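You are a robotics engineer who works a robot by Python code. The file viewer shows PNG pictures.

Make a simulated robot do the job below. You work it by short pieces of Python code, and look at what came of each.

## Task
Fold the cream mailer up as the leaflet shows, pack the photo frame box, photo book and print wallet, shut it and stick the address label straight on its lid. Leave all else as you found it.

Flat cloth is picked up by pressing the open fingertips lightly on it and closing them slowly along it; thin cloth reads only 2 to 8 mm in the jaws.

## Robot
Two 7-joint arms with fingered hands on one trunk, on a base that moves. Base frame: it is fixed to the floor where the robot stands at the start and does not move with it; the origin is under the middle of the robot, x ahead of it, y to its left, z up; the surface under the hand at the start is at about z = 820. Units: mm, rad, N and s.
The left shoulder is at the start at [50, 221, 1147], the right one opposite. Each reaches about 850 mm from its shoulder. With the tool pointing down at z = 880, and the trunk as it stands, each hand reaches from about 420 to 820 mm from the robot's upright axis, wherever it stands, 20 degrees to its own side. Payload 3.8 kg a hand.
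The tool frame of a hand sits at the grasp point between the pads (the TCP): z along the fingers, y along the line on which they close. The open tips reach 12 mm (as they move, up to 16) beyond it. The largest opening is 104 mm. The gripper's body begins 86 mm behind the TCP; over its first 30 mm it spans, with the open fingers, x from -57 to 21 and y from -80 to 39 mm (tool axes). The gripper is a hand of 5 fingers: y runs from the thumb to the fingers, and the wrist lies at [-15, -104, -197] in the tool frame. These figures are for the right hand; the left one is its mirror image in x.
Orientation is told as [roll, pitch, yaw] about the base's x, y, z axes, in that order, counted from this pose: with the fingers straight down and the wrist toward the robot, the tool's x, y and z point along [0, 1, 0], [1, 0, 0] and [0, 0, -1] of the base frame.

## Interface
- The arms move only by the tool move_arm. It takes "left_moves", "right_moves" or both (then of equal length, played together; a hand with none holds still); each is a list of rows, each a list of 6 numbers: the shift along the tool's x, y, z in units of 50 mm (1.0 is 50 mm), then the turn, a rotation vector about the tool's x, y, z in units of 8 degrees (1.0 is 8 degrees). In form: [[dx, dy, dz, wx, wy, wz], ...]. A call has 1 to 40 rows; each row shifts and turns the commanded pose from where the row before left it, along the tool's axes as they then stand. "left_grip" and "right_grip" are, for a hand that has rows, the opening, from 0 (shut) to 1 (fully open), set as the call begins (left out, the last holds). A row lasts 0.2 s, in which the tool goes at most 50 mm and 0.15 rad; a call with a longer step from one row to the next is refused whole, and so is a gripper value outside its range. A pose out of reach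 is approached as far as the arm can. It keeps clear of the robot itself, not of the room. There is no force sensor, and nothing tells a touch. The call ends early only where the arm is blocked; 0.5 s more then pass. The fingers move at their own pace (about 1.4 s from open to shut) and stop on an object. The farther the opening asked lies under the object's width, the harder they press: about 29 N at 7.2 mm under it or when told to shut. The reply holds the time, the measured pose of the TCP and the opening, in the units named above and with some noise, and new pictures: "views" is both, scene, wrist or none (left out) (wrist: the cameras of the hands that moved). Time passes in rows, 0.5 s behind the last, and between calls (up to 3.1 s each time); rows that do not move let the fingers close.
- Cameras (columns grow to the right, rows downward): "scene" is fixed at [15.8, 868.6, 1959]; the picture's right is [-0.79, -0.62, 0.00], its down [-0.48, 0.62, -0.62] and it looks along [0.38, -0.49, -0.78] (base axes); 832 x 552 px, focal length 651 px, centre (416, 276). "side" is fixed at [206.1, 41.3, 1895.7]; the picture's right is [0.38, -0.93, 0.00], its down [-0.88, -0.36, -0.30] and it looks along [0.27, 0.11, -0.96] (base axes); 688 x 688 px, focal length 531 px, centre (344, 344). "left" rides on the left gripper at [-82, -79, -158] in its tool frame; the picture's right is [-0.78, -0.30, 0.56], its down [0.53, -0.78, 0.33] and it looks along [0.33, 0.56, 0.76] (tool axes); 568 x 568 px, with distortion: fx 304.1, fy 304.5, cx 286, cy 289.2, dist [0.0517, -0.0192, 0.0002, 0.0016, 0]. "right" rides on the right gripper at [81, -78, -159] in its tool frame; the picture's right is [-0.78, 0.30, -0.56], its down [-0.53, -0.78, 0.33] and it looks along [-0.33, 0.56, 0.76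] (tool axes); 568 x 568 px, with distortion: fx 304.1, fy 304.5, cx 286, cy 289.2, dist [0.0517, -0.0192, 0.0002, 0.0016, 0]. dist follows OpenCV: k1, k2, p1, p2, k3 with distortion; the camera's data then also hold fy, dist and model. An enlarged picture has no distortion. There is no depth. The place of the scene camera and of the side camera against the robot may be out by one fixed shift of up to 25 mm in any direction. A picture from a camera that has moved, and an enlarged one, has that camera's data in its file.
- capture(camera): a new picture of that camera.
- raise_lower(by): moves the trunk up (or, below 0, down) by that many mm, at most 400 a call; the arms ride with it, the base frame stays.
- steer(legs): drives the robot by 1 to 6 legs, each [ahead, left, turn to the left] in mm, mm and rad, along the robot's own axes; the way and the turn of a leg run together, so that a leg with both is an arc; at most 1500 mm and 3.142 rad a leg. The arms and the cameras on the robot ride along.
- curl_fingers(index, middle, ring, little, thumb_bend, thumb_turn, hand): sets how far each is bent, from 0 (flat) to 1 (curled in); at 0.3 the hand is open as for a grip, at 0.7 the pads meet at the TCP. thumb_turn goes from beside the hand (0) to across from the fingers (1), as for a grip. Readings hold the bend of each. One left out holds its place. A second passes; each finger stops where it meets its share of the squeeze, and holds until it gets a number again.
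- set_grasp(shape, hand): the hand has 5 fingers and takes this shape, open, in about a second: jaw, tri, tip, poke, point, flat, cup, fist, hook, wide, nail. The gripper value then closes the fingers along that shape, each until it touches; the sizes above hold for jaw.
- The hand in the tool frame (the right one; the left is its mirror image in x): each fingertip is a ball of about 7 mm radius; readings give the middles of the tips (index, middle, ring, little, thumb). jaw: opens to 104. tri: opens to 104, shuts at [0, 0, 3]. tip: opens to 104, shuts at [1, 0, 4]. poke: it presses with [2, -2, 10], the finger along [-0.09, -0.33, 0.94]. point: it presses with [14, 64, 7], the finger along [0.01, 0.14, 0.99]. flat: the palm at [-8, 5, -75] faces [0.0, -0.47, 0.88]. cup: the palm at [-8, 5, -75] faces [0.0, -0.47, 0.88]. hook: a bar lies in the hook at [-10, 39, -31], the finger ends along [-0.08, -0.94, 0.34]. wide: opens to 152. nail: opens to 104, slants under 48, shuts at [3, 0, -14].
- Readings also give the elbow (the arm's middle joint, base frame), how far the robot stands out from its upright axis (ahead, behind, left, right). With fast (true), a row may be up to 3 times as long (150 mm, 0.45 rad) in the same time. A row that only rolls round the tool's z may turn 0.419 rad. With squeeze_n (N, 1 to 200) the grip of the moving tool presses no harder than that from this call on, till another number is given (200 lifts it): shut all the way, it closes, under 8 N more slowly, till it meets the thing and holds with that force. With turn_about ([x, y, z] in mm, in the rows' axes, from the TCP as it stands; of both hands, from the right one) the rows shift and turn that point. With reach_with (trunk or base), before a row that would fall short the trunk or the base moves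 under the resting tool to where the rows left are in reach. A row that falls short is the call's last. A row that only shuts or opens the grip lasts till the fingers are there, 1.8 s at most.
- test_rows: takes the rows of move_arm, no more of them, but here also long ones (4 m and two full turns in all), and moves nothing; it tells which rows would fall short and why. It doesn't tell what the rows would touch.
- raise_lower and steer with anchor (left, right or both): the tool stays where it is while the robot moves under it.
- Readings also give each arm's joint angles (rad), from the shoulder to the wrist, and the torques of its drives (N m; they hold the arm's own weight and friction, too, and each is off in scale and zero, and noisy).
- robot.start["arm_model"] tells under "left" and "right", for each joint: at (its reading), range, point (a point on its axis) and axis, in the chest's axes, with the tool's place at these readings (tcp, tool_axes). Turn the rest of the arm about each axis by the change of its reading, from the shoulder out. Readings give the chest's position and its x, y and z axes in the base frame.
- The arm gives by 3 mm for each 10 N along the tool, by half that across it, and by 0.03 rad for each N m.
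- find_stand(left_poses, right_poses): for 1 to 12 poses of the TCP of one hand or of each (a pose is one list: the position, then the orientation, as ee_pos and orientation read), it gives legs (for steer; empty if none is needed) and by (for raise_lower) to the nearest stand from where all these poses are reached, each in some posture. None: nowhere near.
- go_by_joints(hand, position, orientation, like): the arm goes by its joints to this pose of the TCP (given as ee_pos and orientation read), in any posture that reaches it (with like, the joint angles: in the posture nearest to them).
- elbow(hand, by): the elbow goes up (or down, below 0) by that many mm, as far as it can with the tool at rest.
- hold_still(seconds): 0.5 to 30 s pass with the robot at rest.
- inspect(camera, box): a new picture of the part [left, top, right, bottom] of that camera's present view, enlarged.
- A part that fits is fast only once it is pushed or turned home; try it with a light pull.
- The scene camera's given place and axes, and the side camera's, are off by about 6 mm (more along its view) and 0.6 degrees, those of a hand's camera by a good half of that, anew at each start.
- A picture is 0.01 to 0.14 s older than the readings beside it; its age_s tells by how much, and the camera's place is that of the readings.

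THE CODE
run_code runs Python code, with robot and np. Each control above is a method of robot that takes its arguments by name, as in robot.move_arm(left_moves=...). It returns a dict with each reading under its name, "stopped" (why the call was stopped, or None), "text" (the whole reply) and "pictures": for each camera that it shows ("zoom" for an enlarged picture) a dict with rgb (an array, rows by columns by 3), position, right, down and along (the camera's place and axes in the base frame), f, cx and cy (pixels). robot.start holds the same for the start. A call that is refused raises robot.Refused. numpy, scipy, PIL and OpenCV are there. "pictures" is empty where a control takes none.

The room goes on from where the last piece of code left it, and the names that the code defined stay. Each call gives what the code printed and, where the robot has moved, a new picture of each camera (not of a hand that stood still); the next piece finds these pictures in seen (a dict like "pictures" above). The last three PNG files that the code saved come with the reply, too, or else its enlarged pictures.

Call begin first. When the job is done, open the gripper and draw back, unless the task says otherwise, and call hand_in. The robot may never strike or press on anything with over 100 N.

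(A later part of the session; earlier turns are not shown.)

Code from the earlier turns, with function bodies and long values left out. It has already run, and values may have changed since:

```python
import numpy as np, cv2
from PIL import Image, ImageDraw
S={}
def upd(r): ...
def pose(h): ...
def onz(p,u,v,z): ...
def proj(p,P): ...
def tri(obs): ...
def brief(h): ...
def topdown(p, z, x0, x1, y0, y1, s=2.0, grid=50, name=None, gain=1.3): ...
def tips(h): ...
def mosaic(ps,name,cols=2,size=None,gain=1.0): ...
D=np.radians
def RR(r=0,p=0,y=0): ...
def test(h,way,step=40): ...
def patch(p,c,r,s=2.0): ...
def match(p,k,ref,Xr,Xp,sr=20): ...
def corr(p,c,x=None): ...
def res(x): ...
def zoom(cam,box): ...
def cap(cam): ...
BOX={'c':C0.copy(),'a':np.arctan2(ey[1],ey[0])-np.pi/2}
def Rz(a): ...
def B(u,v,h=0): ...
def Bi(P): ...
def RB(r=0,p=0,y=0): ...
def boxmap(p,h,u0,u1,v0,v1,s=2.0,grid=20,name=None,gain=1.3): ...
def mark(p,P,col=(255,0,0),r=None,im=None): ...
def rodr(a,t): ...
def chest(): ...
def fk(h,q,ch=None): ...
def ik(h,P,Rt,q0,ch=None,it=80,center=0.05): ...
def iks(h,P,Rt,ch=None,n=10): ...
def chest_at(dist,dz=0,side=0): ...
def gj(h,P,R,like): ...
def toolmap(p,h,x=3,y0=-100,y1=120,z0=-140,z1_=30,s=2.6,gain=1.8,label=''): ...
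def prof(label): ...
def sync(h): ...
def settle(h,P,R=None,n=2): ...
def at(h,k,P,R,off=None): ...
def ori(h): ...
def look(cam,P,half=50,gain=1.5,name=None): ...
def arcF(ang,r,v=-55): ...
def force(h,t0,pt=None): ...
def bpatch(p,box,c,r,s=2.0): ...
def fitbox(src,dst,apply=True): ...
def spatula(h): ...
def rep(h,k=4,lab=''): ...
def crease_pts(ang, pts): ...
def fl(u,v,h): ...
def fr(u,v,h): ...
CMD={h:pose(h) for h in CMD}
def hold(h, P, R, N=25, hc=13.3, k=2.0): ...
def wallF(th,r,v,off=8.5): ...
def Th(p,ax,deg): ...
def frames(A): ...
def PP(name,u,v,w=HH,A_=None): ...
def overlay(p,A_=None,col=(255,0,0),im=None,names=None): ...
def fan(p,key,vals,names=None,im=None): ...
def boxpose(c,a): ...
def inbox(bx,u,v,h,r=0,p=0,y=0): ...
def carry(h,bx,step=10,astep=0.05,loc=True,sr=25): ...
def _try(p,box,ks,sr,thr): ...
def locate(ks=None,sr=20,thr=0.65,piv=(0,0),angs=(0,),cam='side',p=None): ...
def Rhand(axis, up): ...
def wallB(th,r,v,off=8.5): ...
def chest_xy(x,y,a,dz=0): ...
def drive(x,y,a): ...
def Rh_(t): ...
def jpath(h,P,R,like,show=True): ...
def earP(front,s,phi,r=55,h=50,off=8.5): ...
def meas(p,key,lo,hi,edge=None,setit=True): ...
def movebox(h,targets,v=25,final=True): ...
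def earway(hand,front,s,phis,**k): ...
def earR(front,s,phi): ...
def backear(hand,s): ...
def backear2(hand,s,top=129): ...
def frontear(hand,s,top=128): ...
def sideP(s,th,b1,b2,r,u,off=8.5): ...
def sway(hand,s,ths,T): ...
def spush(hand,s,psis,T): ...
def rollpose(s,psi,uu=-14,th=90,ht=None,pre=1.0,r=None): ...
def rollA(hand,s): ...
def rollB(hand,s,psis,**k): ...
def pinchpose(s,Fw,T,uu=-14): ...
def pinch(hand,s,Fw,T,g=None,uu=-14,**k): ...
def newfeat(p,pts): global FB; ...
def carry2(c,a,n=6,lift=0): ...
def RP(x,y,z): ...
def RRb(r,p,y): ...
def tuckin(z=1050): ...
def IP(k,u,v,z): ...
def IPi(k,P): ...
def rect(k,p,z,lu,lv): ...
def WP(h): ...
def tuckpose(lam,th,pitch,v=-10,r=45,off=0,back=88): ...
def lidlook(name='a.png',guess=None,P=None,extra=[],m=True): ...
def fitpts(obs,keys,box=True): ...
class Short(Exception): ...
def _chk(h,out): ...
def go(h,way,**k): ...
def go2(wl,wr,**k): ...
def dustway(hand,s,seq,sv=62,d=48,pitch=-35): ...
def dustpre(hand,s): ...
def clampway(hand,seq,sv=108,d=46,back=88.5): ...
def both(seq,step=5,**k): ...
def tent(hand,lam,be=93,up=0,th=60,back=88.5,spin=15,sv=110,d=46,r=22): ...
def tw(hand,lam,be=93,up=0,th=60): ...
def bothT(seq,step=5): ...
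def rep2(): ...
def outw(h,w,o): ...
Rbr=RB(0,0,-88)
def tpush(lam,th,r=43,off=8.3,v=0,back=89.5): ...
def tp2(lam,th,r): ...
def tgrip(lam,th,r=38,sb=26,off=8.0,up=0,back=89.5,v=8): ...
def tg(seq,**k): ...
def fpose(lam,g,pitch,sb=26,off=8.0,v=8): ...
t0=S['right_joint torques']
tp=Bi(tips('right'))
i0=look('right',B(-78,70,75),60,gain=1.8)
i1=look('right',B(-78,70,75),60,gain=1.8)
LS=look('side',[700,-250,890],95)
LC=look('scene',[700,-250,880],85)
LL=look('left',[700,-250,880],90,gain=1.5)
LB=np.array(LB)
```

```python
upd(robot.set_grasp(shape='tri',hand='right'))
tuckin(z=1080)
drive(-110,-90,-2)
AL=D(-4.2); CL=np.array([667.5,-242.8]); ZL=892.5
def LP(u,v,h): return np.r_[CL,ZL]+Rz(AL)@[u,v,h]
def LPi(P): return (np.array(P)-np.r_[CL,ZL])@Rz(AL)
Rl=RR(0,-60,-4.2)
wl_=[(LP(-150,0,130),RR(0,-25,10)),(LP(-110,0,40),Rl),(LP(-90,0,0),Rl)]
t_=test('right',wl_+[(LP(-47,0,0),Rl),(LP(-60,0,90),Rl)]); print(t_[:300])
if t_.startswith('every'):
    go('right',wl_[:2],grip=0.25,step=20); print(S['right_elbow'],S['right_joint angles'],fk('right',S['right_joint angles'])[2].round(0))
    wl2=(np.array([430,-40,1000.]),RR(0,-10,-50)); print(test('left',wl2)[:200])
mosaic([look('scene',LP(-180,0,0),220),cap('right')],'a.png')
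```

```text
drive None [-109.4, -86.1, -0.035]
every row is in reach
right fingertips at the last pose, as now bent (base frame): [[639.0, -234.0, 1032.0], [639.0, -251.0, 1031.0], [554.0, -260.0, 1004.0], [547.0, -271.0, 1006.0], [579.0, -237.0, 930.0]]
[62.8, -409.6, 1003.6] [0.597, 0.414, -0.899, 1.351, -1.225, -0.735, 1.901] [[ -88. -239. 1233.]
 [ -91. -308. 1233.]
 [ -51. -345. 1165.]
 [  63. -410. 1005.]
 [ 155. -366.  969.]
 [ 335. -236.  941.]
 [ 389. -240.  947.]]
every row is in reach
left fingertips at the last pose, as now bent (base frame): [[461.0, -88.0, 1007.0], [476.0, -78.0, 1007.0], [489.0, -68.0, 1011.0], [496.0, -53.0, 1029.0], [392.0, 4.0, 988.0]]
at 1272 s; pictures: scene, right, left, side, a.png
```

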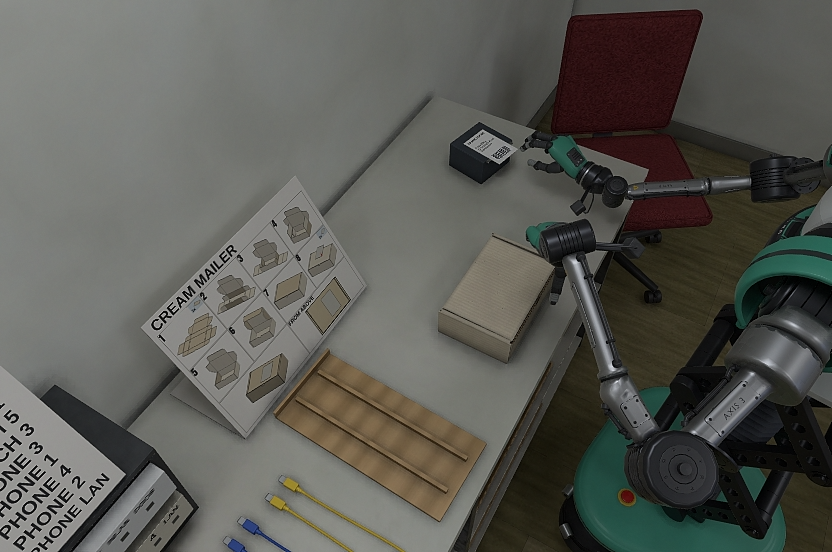

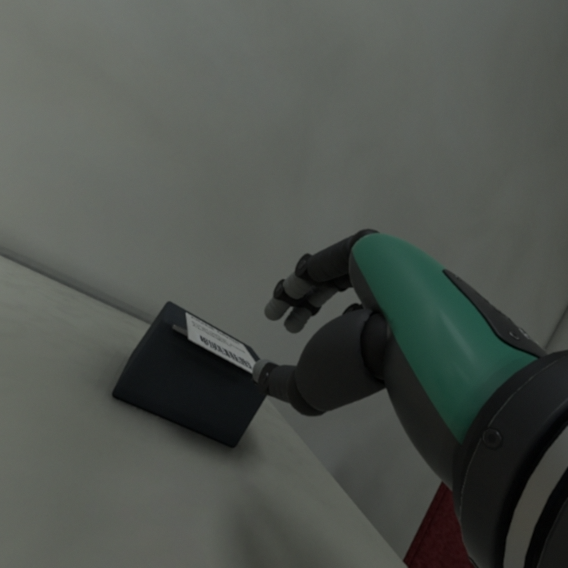

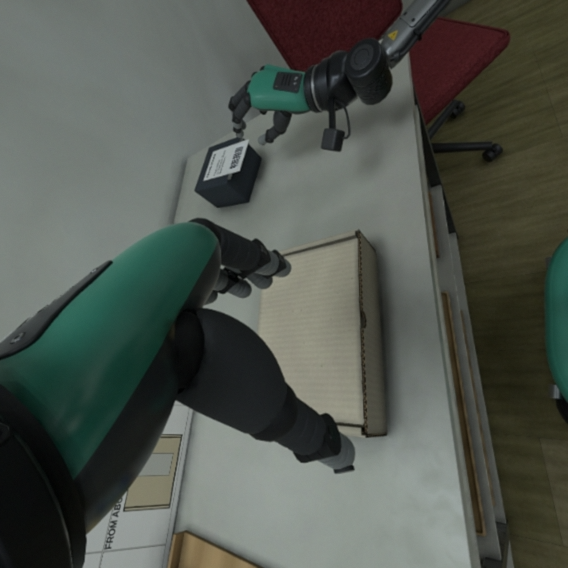

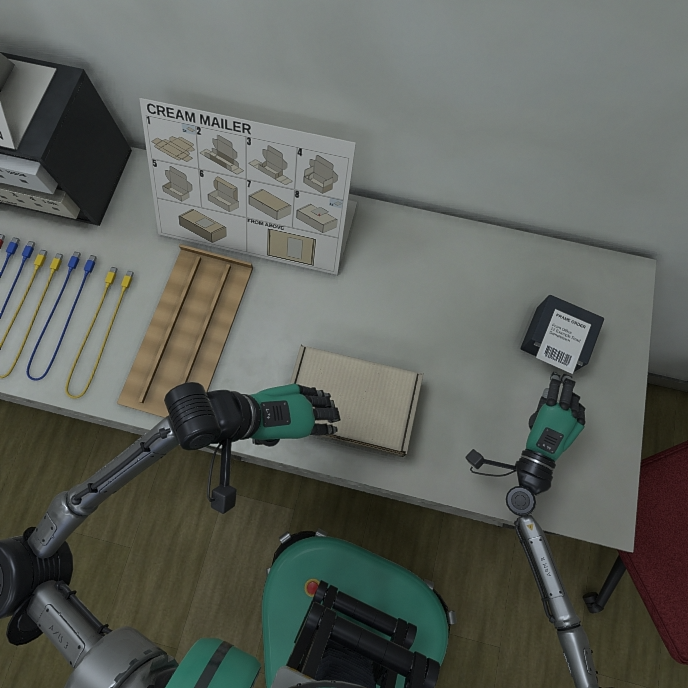

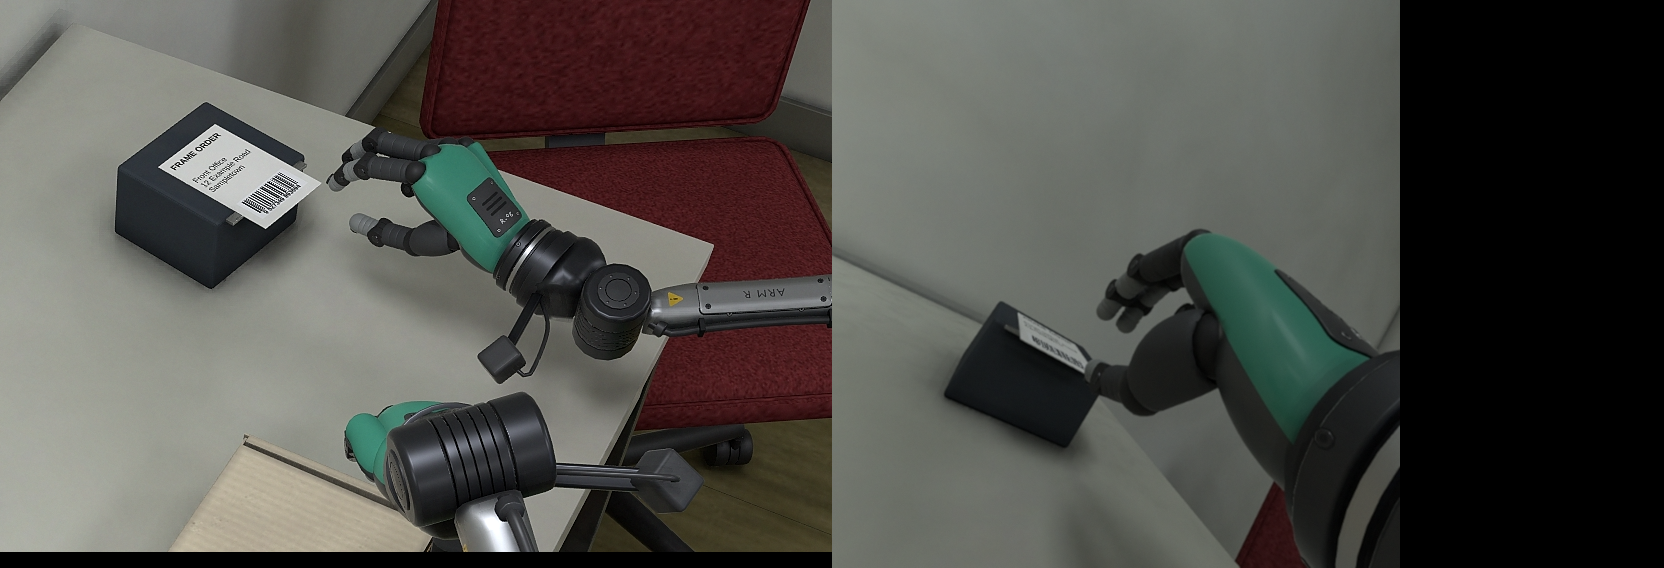

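```python
go('right',wl_[2:],step=10); settle('right',*wl_[2])
zr=look('right',LP(-20,0,0),70,gain=2.0); zs=look('side',LP(-30,0,0),95)
def labrect(p,corners=None):
    C=corners if corners is not None else [LP(57,38,0),LP(57,-38,0),LP(-57,-38,0),LP(-57,38,0)]
    I=Image.fromarray(np.asarray(p['rgb']).astype(np.uint8)); d=ImageDraw.Draw(I)
    for a,b in zip(C,list(C[1:])+[C[0]]): d.line([tuple(x) for x in proj(p,np.array([a+(b-a)*t for t in np.linspace(0,1,7)]))],fill=(255,0,0))
    return np.array(I)
print(LPi(tips('right')),zr['position'])
mosaic([labrect(zr),labrect(zs)],'a.png')
```

```text
[[ -76.3    8.7   14.7]
 [ -76.3   -8.3   15.1]
 [-141.3  -23.9   20.5]
 [-147.7  -35.8   24. ]
 [ -98.1    0.4  -20.7]] [ 402.  -141.9  901.4]
at 1274 s; pictures: scene, right, side, a.png
```

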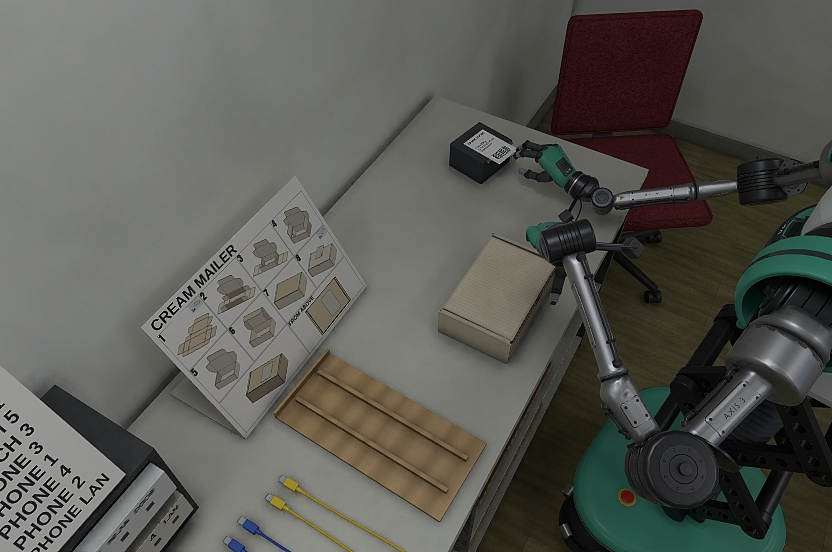

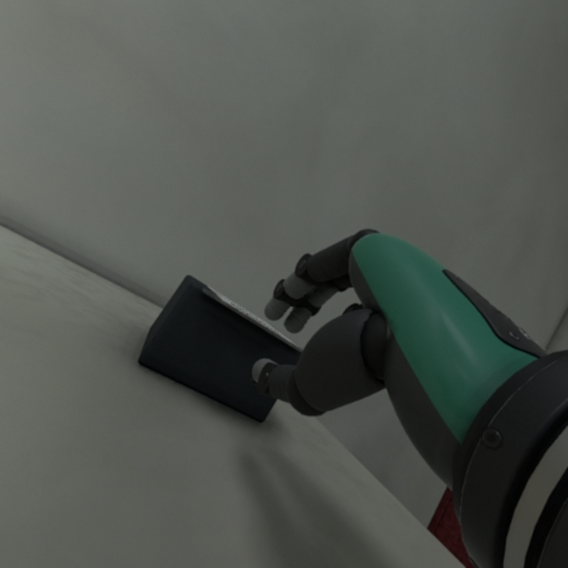

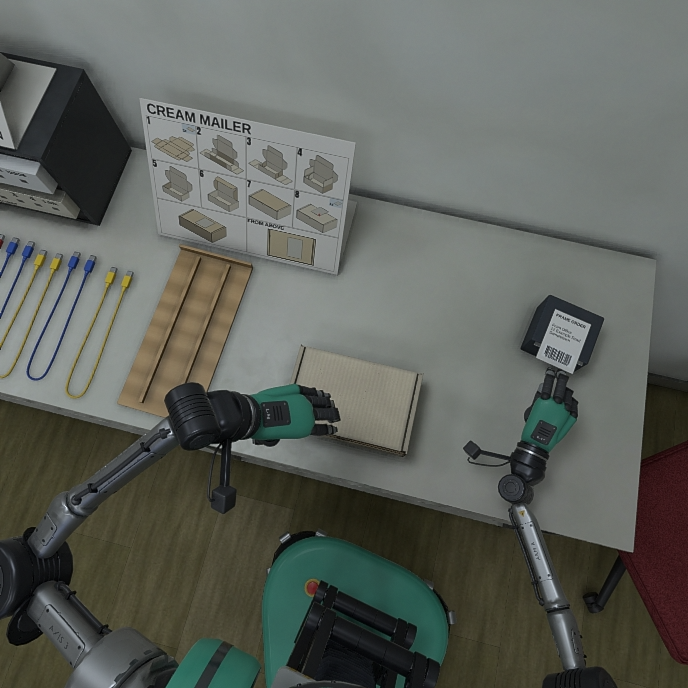

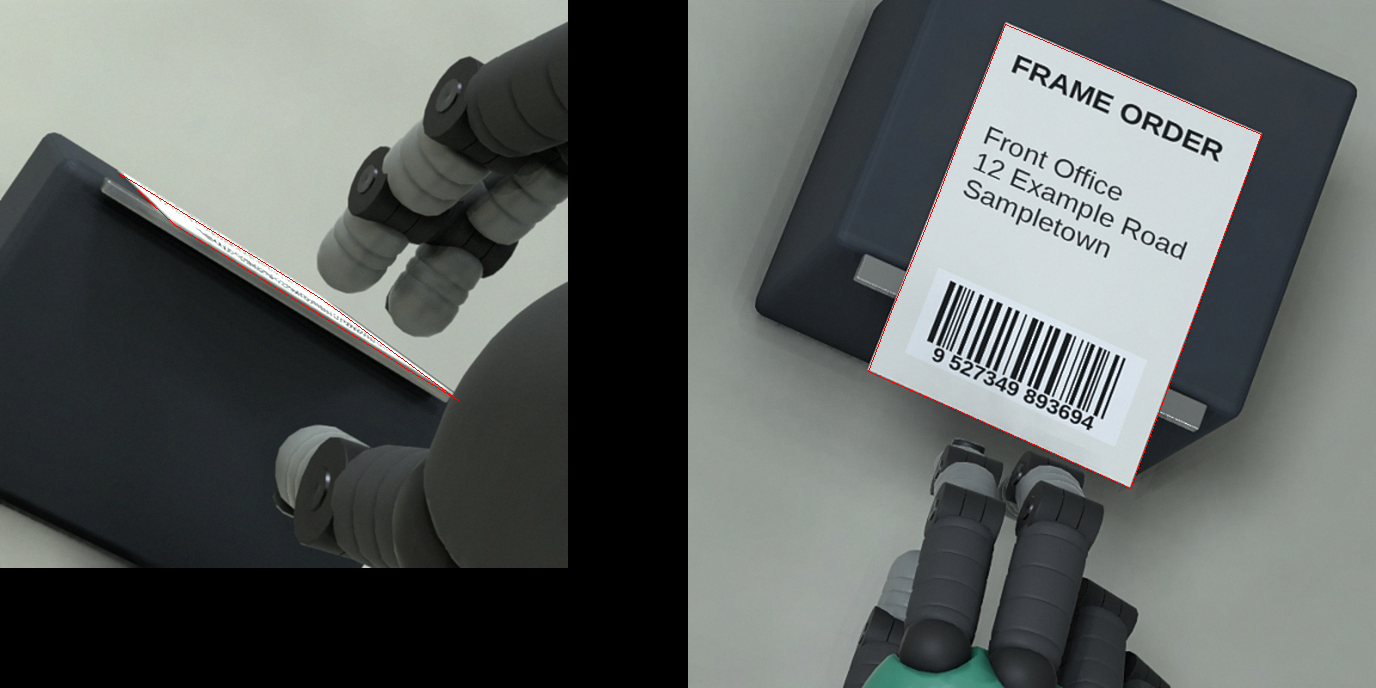

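```python
Pg=LP(-41,0,-0.3)-Rl@[0,0,3.6]
go('right',(Pg-Rz(AL)@[12,0,0],Rl),step=8); settle('right',Pg,Rl); print(LPi(tips('right'))[[0,1,4]])
go('right',(CMD['right'][0],None),grip=0.1,hold=2,squeeze_n=12); print(LPi(tips('right'))[[0,1,4]])
i1=look('right',LP(-35,0,0),55,gain=2.0); t0=S['right_joint torques']
go('right',(CMD['right'][0],None),grip=0.0,hold=4); print(S['right_width'],LPi(tips('right'))[[0,1,4]],force('right',t0))
i2=look('right',LP(-35,0,0),55,gain=2.0)
go('right',(Pg+[0,0,8],None),step=2); print(S['right_width'],LPi(tips('right'))[[0,1,4]],force('right',t0))
i3=look('right',LP(-35,0,0),55,gain=2.0)
mosaic([i1,i2,i3,look('left',LP(-10,0,0),80,gain=1.3)],'a.png')
```

```text
[[-29.4   8.2  15.9]
 [-29.4  -8.8  16.3]
 [-51.3  -0.2 -19.5]]
[[-33.2   7.4   9.2]
 [-33.6  -9.1   9.5]
 [-46.8  -0.3 -11.7]]
0.0 [[-34.7   8.6   7.4]
 [-35.2 -11.    9. ]
 [-44.9  -1.4  -2.8]] [-2.2 -0.  -3.6]
0.0 [[-35.6   9.4  12.6]
 [-35.9  -9.5  13. ]
 [-43.5  -0.3   3.3]] [-1.   0.  -3.1]
at 1281 s; pictures: scene, right, side, a.png
```

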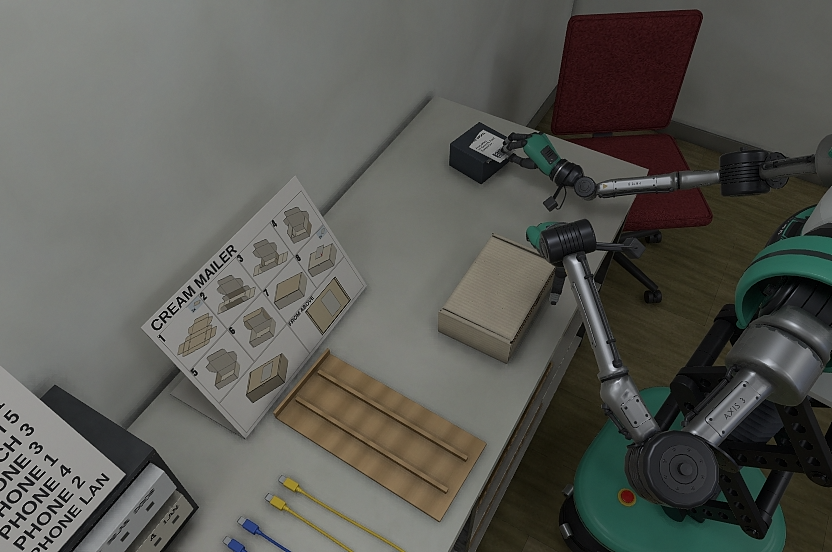

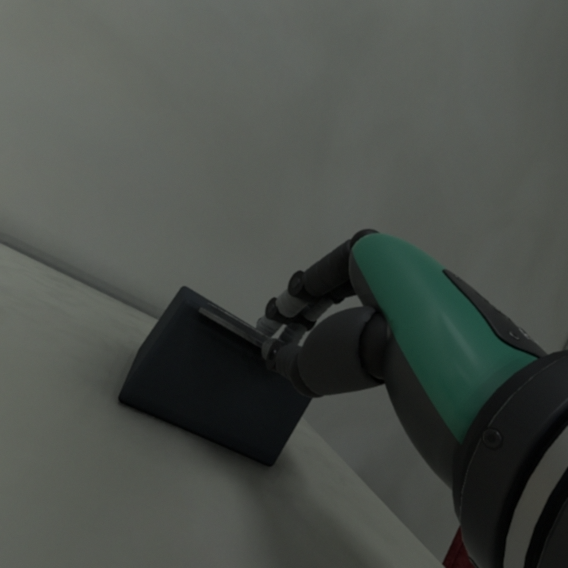

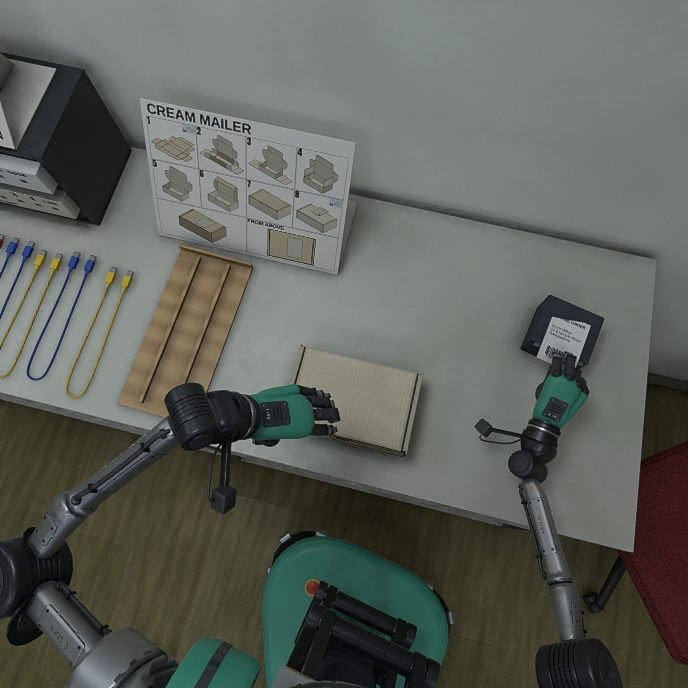

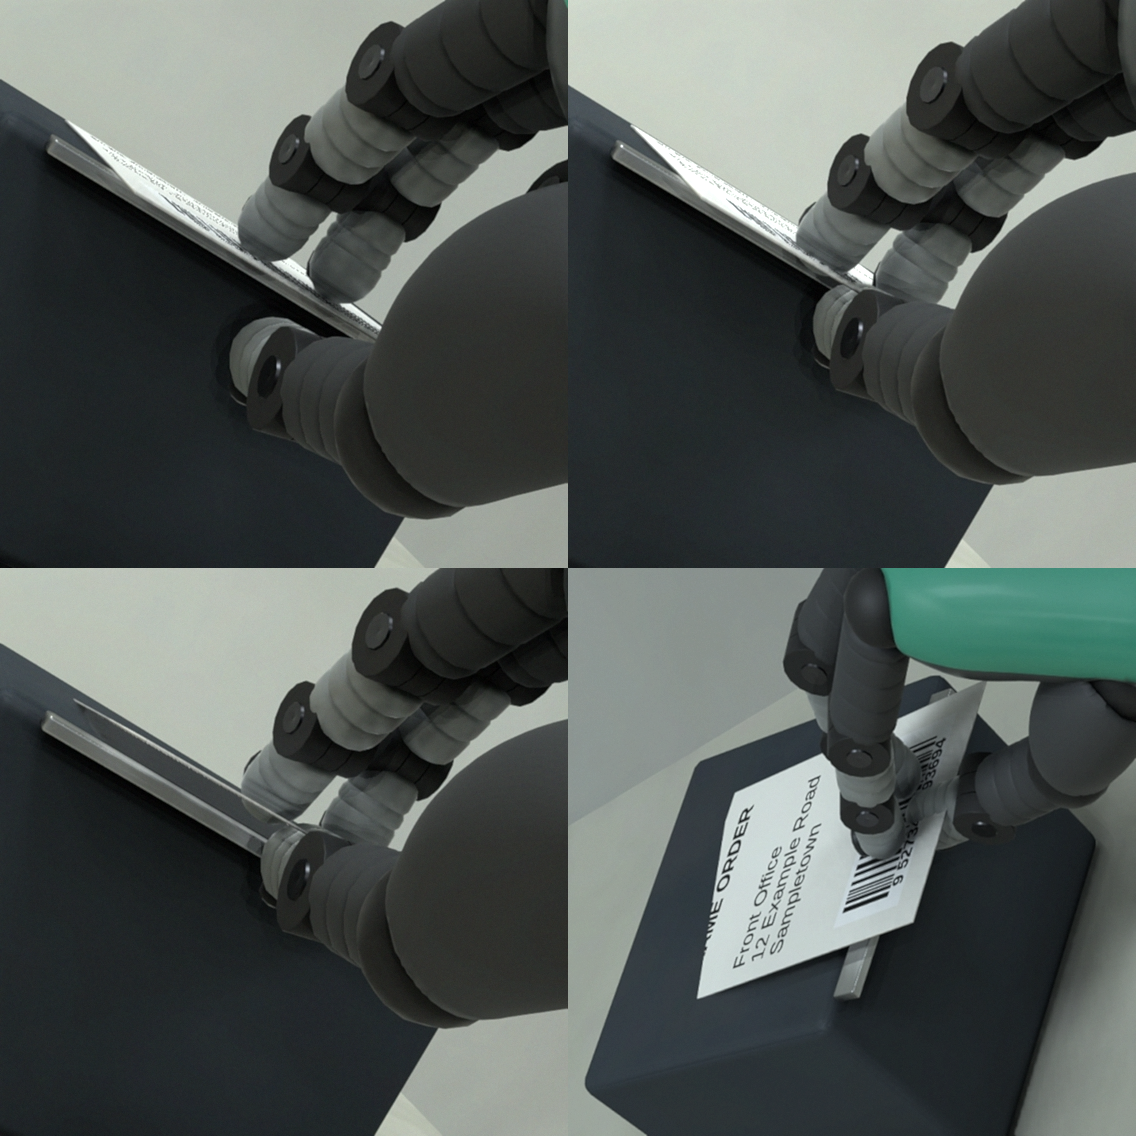

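```python
import inspect as _ins
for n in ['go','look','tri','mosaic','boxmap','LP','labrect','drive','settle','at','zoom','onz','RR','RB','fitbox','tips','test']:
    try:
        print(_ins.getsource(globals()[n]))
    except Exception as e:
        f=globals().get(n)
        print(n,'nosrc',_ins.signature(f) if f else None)
print(pose('right'),ori('right'),tips('right'),Pg,Rl)
```

```text
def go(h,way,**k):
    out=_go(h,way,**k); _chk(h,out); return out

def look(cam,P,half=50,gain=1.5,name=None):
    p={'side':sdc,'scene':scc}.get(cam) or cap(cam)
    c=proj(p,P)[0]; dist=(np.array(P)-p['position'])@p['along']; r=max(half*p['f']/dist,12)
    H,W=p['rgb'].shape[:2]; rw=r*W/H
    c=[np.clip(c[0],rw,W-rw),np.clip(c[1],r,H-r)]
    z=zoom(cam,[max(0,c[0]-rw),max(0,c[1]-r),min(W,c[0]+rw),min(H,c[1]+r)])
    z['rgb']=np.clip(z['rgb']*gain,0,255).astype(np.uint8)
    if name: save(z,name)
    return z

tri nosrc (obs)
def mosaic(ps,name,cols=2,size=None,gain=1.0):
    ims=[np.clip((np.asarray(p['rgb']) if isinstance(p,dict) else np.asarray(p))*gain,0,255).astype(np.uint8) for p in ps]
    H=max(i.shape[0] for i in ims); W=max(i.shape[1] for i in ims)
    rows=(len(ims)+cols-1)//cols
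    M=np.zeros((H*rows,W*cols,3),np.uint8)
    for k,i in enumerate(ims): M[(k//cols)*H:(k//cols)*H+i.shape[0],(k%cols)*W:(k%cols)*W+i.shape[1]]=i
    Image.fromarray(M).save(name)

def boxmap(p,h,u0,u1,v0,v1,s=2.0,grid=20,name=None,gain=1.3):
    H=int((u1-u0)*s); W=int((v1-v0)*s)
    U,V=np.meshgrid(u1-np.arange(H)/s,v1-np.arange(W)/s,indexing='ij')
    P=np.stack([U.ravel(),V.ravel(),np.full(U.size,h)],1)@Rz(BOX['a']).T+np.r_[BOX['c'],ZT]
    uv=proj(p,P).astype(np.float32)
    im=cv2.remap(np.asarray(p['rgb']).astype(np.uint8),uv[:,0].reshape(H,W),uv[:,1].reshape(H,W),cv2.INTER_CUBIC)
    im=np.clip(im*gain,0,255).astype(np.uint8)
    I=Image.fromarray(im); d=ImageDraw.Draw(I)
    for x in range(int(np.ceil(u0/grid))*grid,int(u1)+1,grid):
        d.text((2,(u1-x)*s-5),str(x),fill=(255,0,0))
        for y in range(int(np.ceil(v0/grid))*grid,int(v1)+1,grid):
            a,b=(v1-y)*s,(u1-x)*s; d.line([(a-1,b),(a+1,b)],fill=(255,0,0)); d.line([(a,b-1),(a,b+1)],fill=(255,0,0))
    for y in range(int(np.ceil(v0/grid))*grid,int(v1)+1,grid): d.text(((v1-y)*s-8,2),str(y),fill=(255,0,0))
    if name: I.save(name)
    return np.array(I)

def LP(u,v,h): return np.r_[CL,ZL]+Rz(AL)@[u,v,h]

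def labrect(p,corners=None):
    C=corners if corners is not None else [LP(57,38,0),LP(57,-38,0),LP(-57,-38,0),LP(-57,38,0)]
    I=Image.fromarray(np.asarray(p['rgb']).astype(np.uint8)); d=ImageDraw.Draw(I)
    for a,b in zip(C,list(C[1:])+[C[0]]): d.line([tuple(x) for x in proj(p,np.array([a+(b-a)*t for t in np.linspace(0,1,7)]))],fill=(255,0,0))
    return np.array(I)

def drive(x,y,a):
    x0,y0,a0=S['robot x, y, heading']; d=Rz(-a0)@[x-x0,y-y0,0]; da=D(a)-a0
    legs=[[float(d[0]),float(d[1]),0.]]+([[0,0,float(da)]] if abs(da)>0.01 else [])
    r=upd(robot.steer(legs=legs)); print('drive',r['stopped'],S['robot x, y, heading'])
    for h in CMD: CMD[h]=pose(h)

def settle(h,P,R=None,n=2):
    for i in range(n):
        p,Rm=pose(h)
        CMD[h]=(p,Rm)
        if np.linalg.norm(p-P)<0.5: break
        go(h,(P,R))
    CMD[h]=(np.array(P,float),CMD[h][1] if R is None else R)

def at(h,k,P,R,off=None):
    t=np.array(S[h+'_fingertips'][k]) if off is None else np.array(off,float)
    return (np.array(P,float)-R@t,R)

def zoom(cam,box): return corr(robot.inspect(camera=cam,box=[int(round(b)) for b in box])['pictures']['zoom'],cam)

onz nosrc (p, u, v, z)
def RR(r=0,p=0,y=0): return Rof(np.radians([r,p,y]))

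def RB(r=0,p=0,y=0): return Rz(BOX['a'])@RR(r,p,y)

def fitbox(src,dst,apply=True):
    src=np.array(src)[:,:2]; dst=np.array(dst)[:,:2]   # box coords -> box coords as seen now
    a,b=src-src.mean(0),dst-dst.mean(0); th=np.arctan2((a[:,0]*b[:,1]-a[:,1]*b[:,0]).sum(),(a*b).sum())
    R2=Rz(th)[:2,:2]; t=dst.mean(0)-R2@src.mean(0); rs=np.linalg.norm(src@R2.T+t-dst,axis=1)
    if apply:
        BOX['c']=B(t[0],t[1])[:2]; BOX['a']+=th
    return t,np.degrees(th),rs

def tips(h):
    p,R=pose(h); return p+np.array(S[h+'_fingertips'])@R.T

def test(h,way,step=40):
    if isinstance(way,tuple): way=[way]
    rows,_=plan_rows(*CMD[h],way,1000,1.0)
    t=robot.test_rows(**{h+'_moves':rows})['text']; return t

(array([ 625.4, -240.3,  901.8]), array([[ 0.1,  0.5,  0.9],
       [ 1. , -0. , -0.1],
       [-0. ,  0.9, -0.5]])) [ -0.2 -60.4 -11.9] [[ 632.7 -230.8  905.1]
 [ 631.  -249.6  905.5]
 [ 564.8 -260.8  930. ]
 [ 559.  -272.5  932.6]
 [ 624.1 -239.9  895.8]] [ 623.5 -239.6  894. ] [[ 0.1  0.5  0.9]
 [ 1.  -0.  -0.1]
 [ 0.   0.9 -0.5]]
at 1281 s; pictures: none, as the robot has not moved
```

```python
P0=LP(-10,0,5)
a=look('side',P0,100,gain=1.0); b=look('scene',P0,100,gain=1.0); c=cap('right')
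mosaic([a,b,c],'s.png',cols=3) if a['rgb'].shape[1]*3<2000 else mosaic([a,b,c],'s.png',cols=2)
print(a['rgb'].shape,b['rgb'].shape)
print({k:v for k,v in S.items() if k not in('text','pictures')})
```

```text
(688, 688, 3) (552, 832, 3)
{'stopped': None, 'clock': 1280.5, 'left_ee_pos': [284.8, 160.1, 1077.7], 'left_orientation': [0.004, -0.003, -1.002], 'left_width': 103.3, 'left_shape': 'jaw', 'left_bend': [0.31, 0.3, 0.3, 0.3, 0.3, 0.97], 'left_fingertips': [[-5.6, 57.7, 2.4], [10.6, 59.3, 4.5], [28.5, 59.8, 0.7], [43.0, 56.9, -18.5], [-0.6, -58.5, 1.8]], 'left_joint angles': [0.201, 1.265, 0.124, 2.18, 1.688, -1.349, -0.354], 'left_joint torques': [9.19, 10.34, 7.61, 1.0, 0.22, 1.0, 0.12], 'left_elbow': [-22.5, 412.8, 1155.3], 'right_ee_pos': [625.4, -240.3, 901.8], 'right_orientation': [-0.004, -1.054, -0.065], 'right_width': 0.0, 'right_shape': 'tri', 'right_bend': [0.69, 0.7, 1.0, 1.0, 0.72, 1.0], 'right_fingertips': [[10.0, 6.2, 4.1], [-8.9, 6.3, 3.6], [-24.7, -4.7, -65.3], [-36.7, -4.9, -70.9], [0.3, -5.9, 1.8]], 'right_joint angles': [0.813, 0.215, -0.991, 0.81, -1.48, -0.682, 2.295], 'right_joint torques': [13.9, 1.06, 4.9, 4.83, -0.11, -0.32, -0.09], 'right_elbow': [117.0, -355.3, 1033.6], 'trunk travel left (down, up)': [-307.0, 150.0], 'robot x, y, heading': [-109.4, -86.1, -0.035], 'stands out': [758.0, 326.0, 577.0, 349.0], 'chest position': [-123.3, -87.6, 1235.3], 'chest axes': [[0.9974, -0.0382, -0.0603], [0.0383, 0.9993, -0.0001], [0.0603, -0.0022, 0.9982]], 'arm_model': {'left': {'at': [-0.51103, 1.0273, 1.58458, 2.37522, 1.65422, -1.84307, 0.26913], 'range': [[-1.15192, 2.96706], [-0.40143, 2.56563], [-2.56563, 2.56563], [0.03491, 2.51327], [-2.86234, 2.86234], [-2.00713, 2.00713], [-3.00197, 3.00197]], 'point': [[39.8, 151.9, 0.3], [39.8, 221.0, 0.3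], [17.6, 295.9, -39.2], [-22.1, 486.2, -109.1], [30.1, 487.7, -13.4], [133.6, 430.1, 175.6], [172.6, 430.1, 136.8]], 'axis': [[0.0, -1.0, -0.0001], [0.8723, 0.0001, -0.4889], [0.2528, -0.856, 0.451], [0.878, 0.0072, -0.4785], [-0.464, 0.2581, -0.8474], [-0.1902, -0.9633, -0.1893], [-0.7086, 0.0013, 0.7057]], 'slides': [False, False, False, False, False, False, False], 'tcp': [264.8, 414.9, -4.9], 'tool_axes': [[0.0027, 1.0, 0.001], [0.99, -0.0028, 0.1412], [0.1412, 0.0006, -0.99]]}, 'right': {'at': [1.56486, 0.21328, -1.21719, 1.89106, -2.29493, 1.89194, -1.7298], 'range': [[-1.15192, 2.96706], [-0.40143, 2.56563], [-2.56563, 2.56563], [0.03491, 2.51327], [-2.86234, 2.86234], [-2.00713, 2.00713], [-3.00197, 3.00197]], 'point': [[39.8, -152.2, 0.2], [39.8, -221.2, 0.2], [125.4, -239.8, -0.3], [331.1, -255.9, 8.8], [348.1, -155.0, 46.4], [321.9, 53.9, 119.9], [360.9, 53.9, 81.0]], 'axis': [[0.0, -1.0, -0.0001], [-0.0057, 0.0001, -1.0], [0.9773, -0.2117, -0.0056], [-0.0679, -0.3385, 0.9385], [-0.1173, 0.9369, 0.3294], [-0.6972, 0.1585, -0.6992], [0.7081, 0.0001, -0.7061]], 'slides': [False, False, False, False, False, False, False], 'tcp': [453.1, 68.9, -60.7], 'tool_axes': [[0.0001, 1.0, 0.0002], [0.9901, -0.0001, 0.1406], [0.1406, 0.0001, -0.9901]]}}, "right joints allow a turn about the tool's z of": [1.396, -1.745], "left joints allow a turn about the tool's z of": [2.967, -3.142], 'right hand out of reach, approached as far as the arm can': 'row 5 (row 5: joint 4 at its end (1 is at the shoulder); short by 27.0 mm and 0.087 rad)'}
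at 1281 s; pictures: s.png
```

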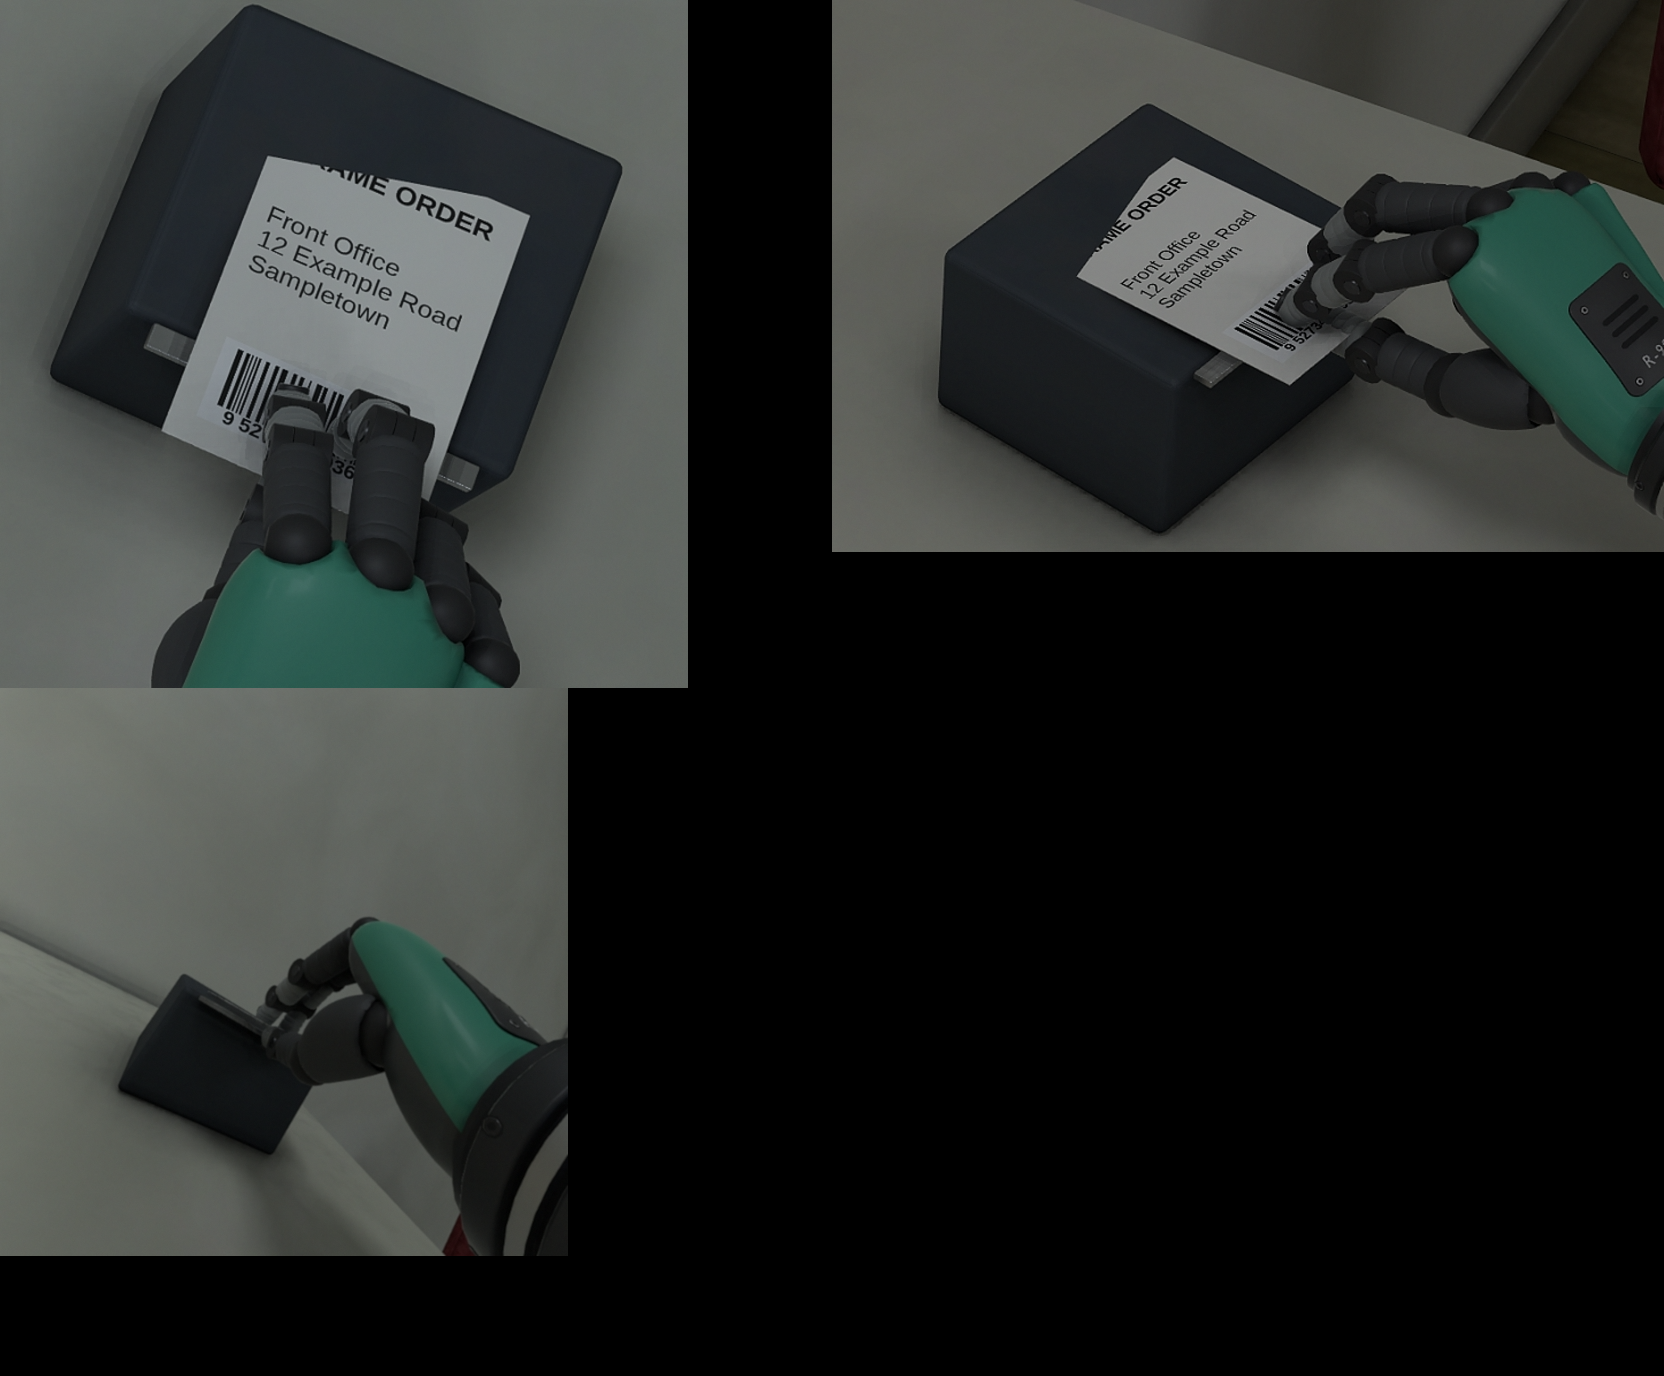

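```python
go('right',(Pg+[0,0,23],Rl),step=4)
print(pose('right')[0],S['right_width'],S['right_fingertips'])
P0=LP(-10,0,10)
a=look('side',P0,100,gain=1.2); b=look('scene',P0,100,gain=1.2)
mosaic([a,b],'s.png',cols=2)
```

```text
[ 623.1 -239.3  916.7] 0.0 [[8.8, 5.0, 4.2], [-7.3, 4.8, 2.2], [-25.1, -5.2, -66.3], [-36.7, -4.9, -70.9], [0.3, -5.9, 1.8]]
at 1282 s; pictures: scene, right, side, s.png
```

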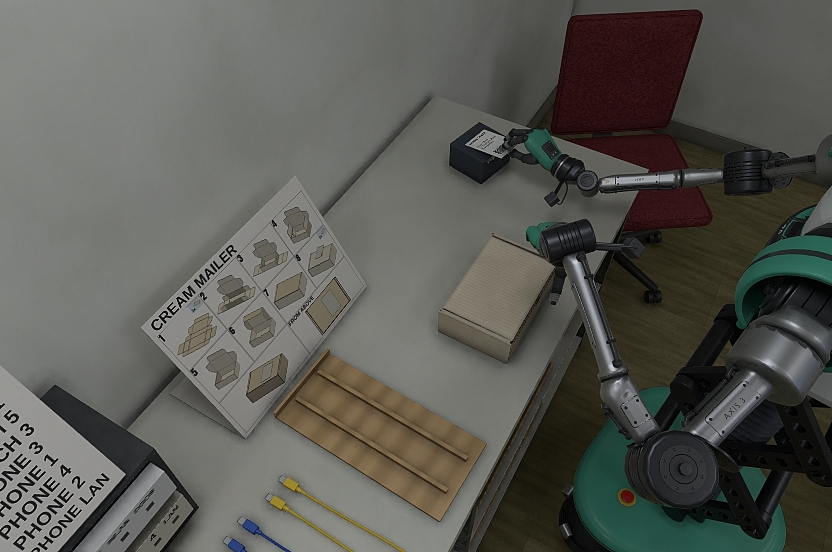

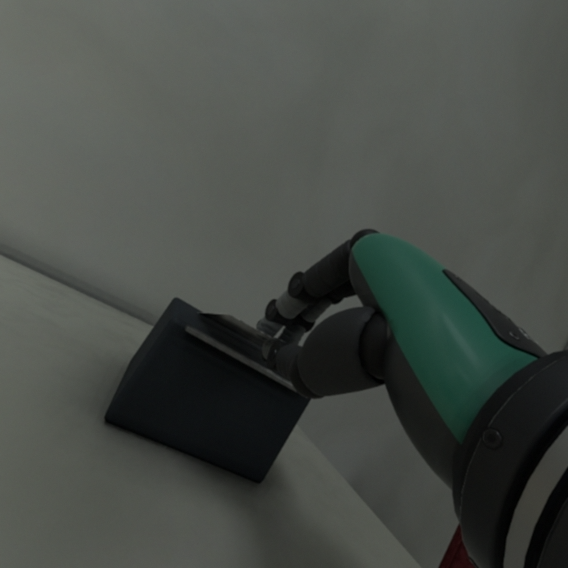

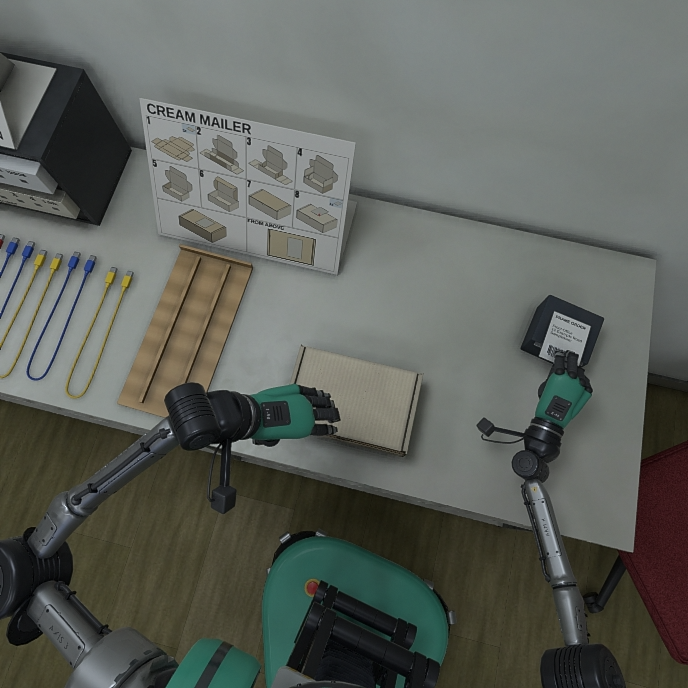

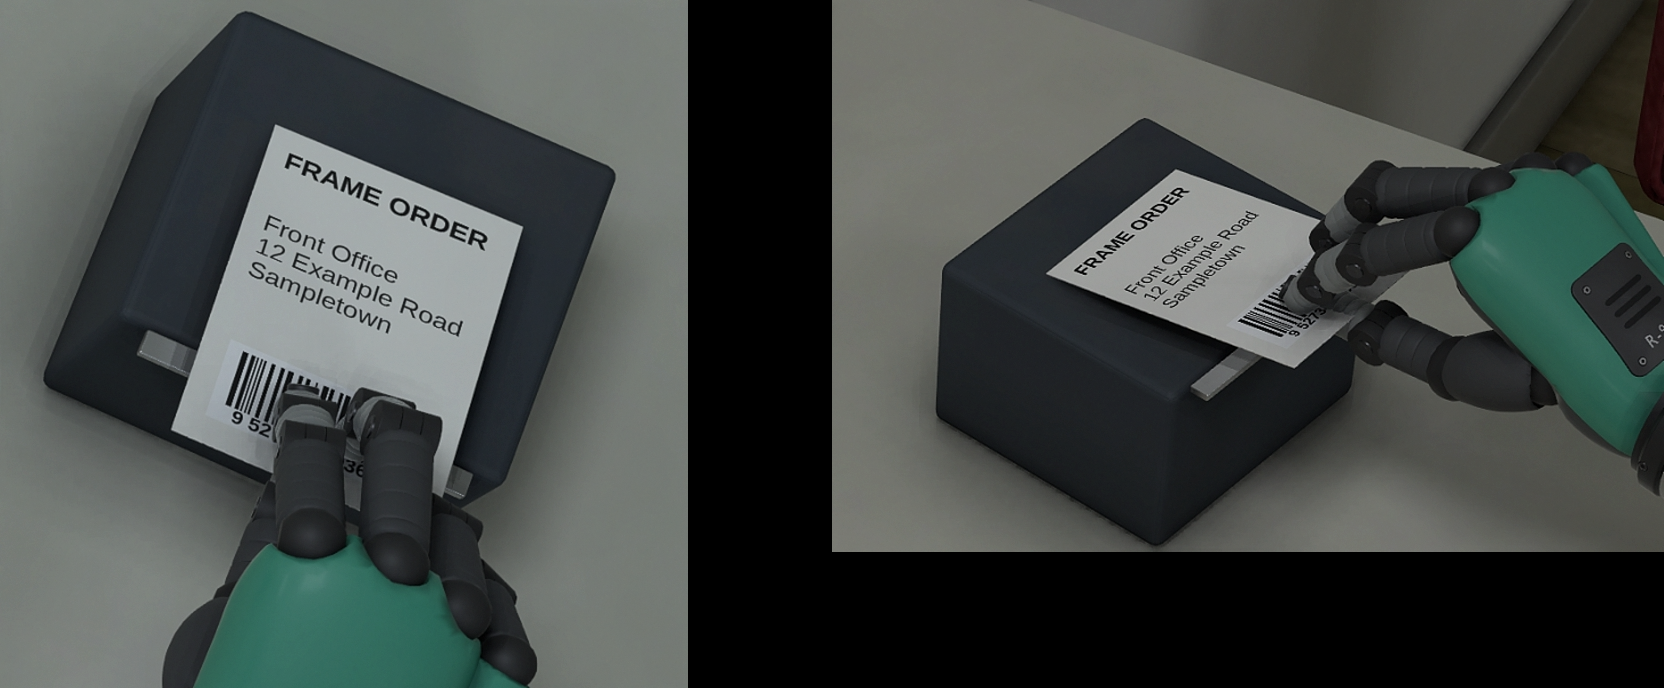

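```python
go('right',(Pg+[0,0,63],Rl),step=6)
print(pose('right')[0],S['right_width'],S['right_fingertips'])
P0=LP(-10,0,50)
a=look('side',P0,100,gain=1.2); b=look('scene',P0,100,gain=1.2)
c=look('right',pose('right')[0]+[25,0,-5],70,gain=1.6)
mosaic([a,b,c],'s.png',cols=2)
```

```text
[ 623.  -239.8  955.5] 0.0 [[8.6, 4.4, 3.6], [-8.4, 6.3, 3.3], [-25.1, -5.2, -66.3], [-36.7, -4.9, -70.9], [-0.2, -5.0, 0.2]]
at 1284 s; pictures: scene, right, side, s.png
```

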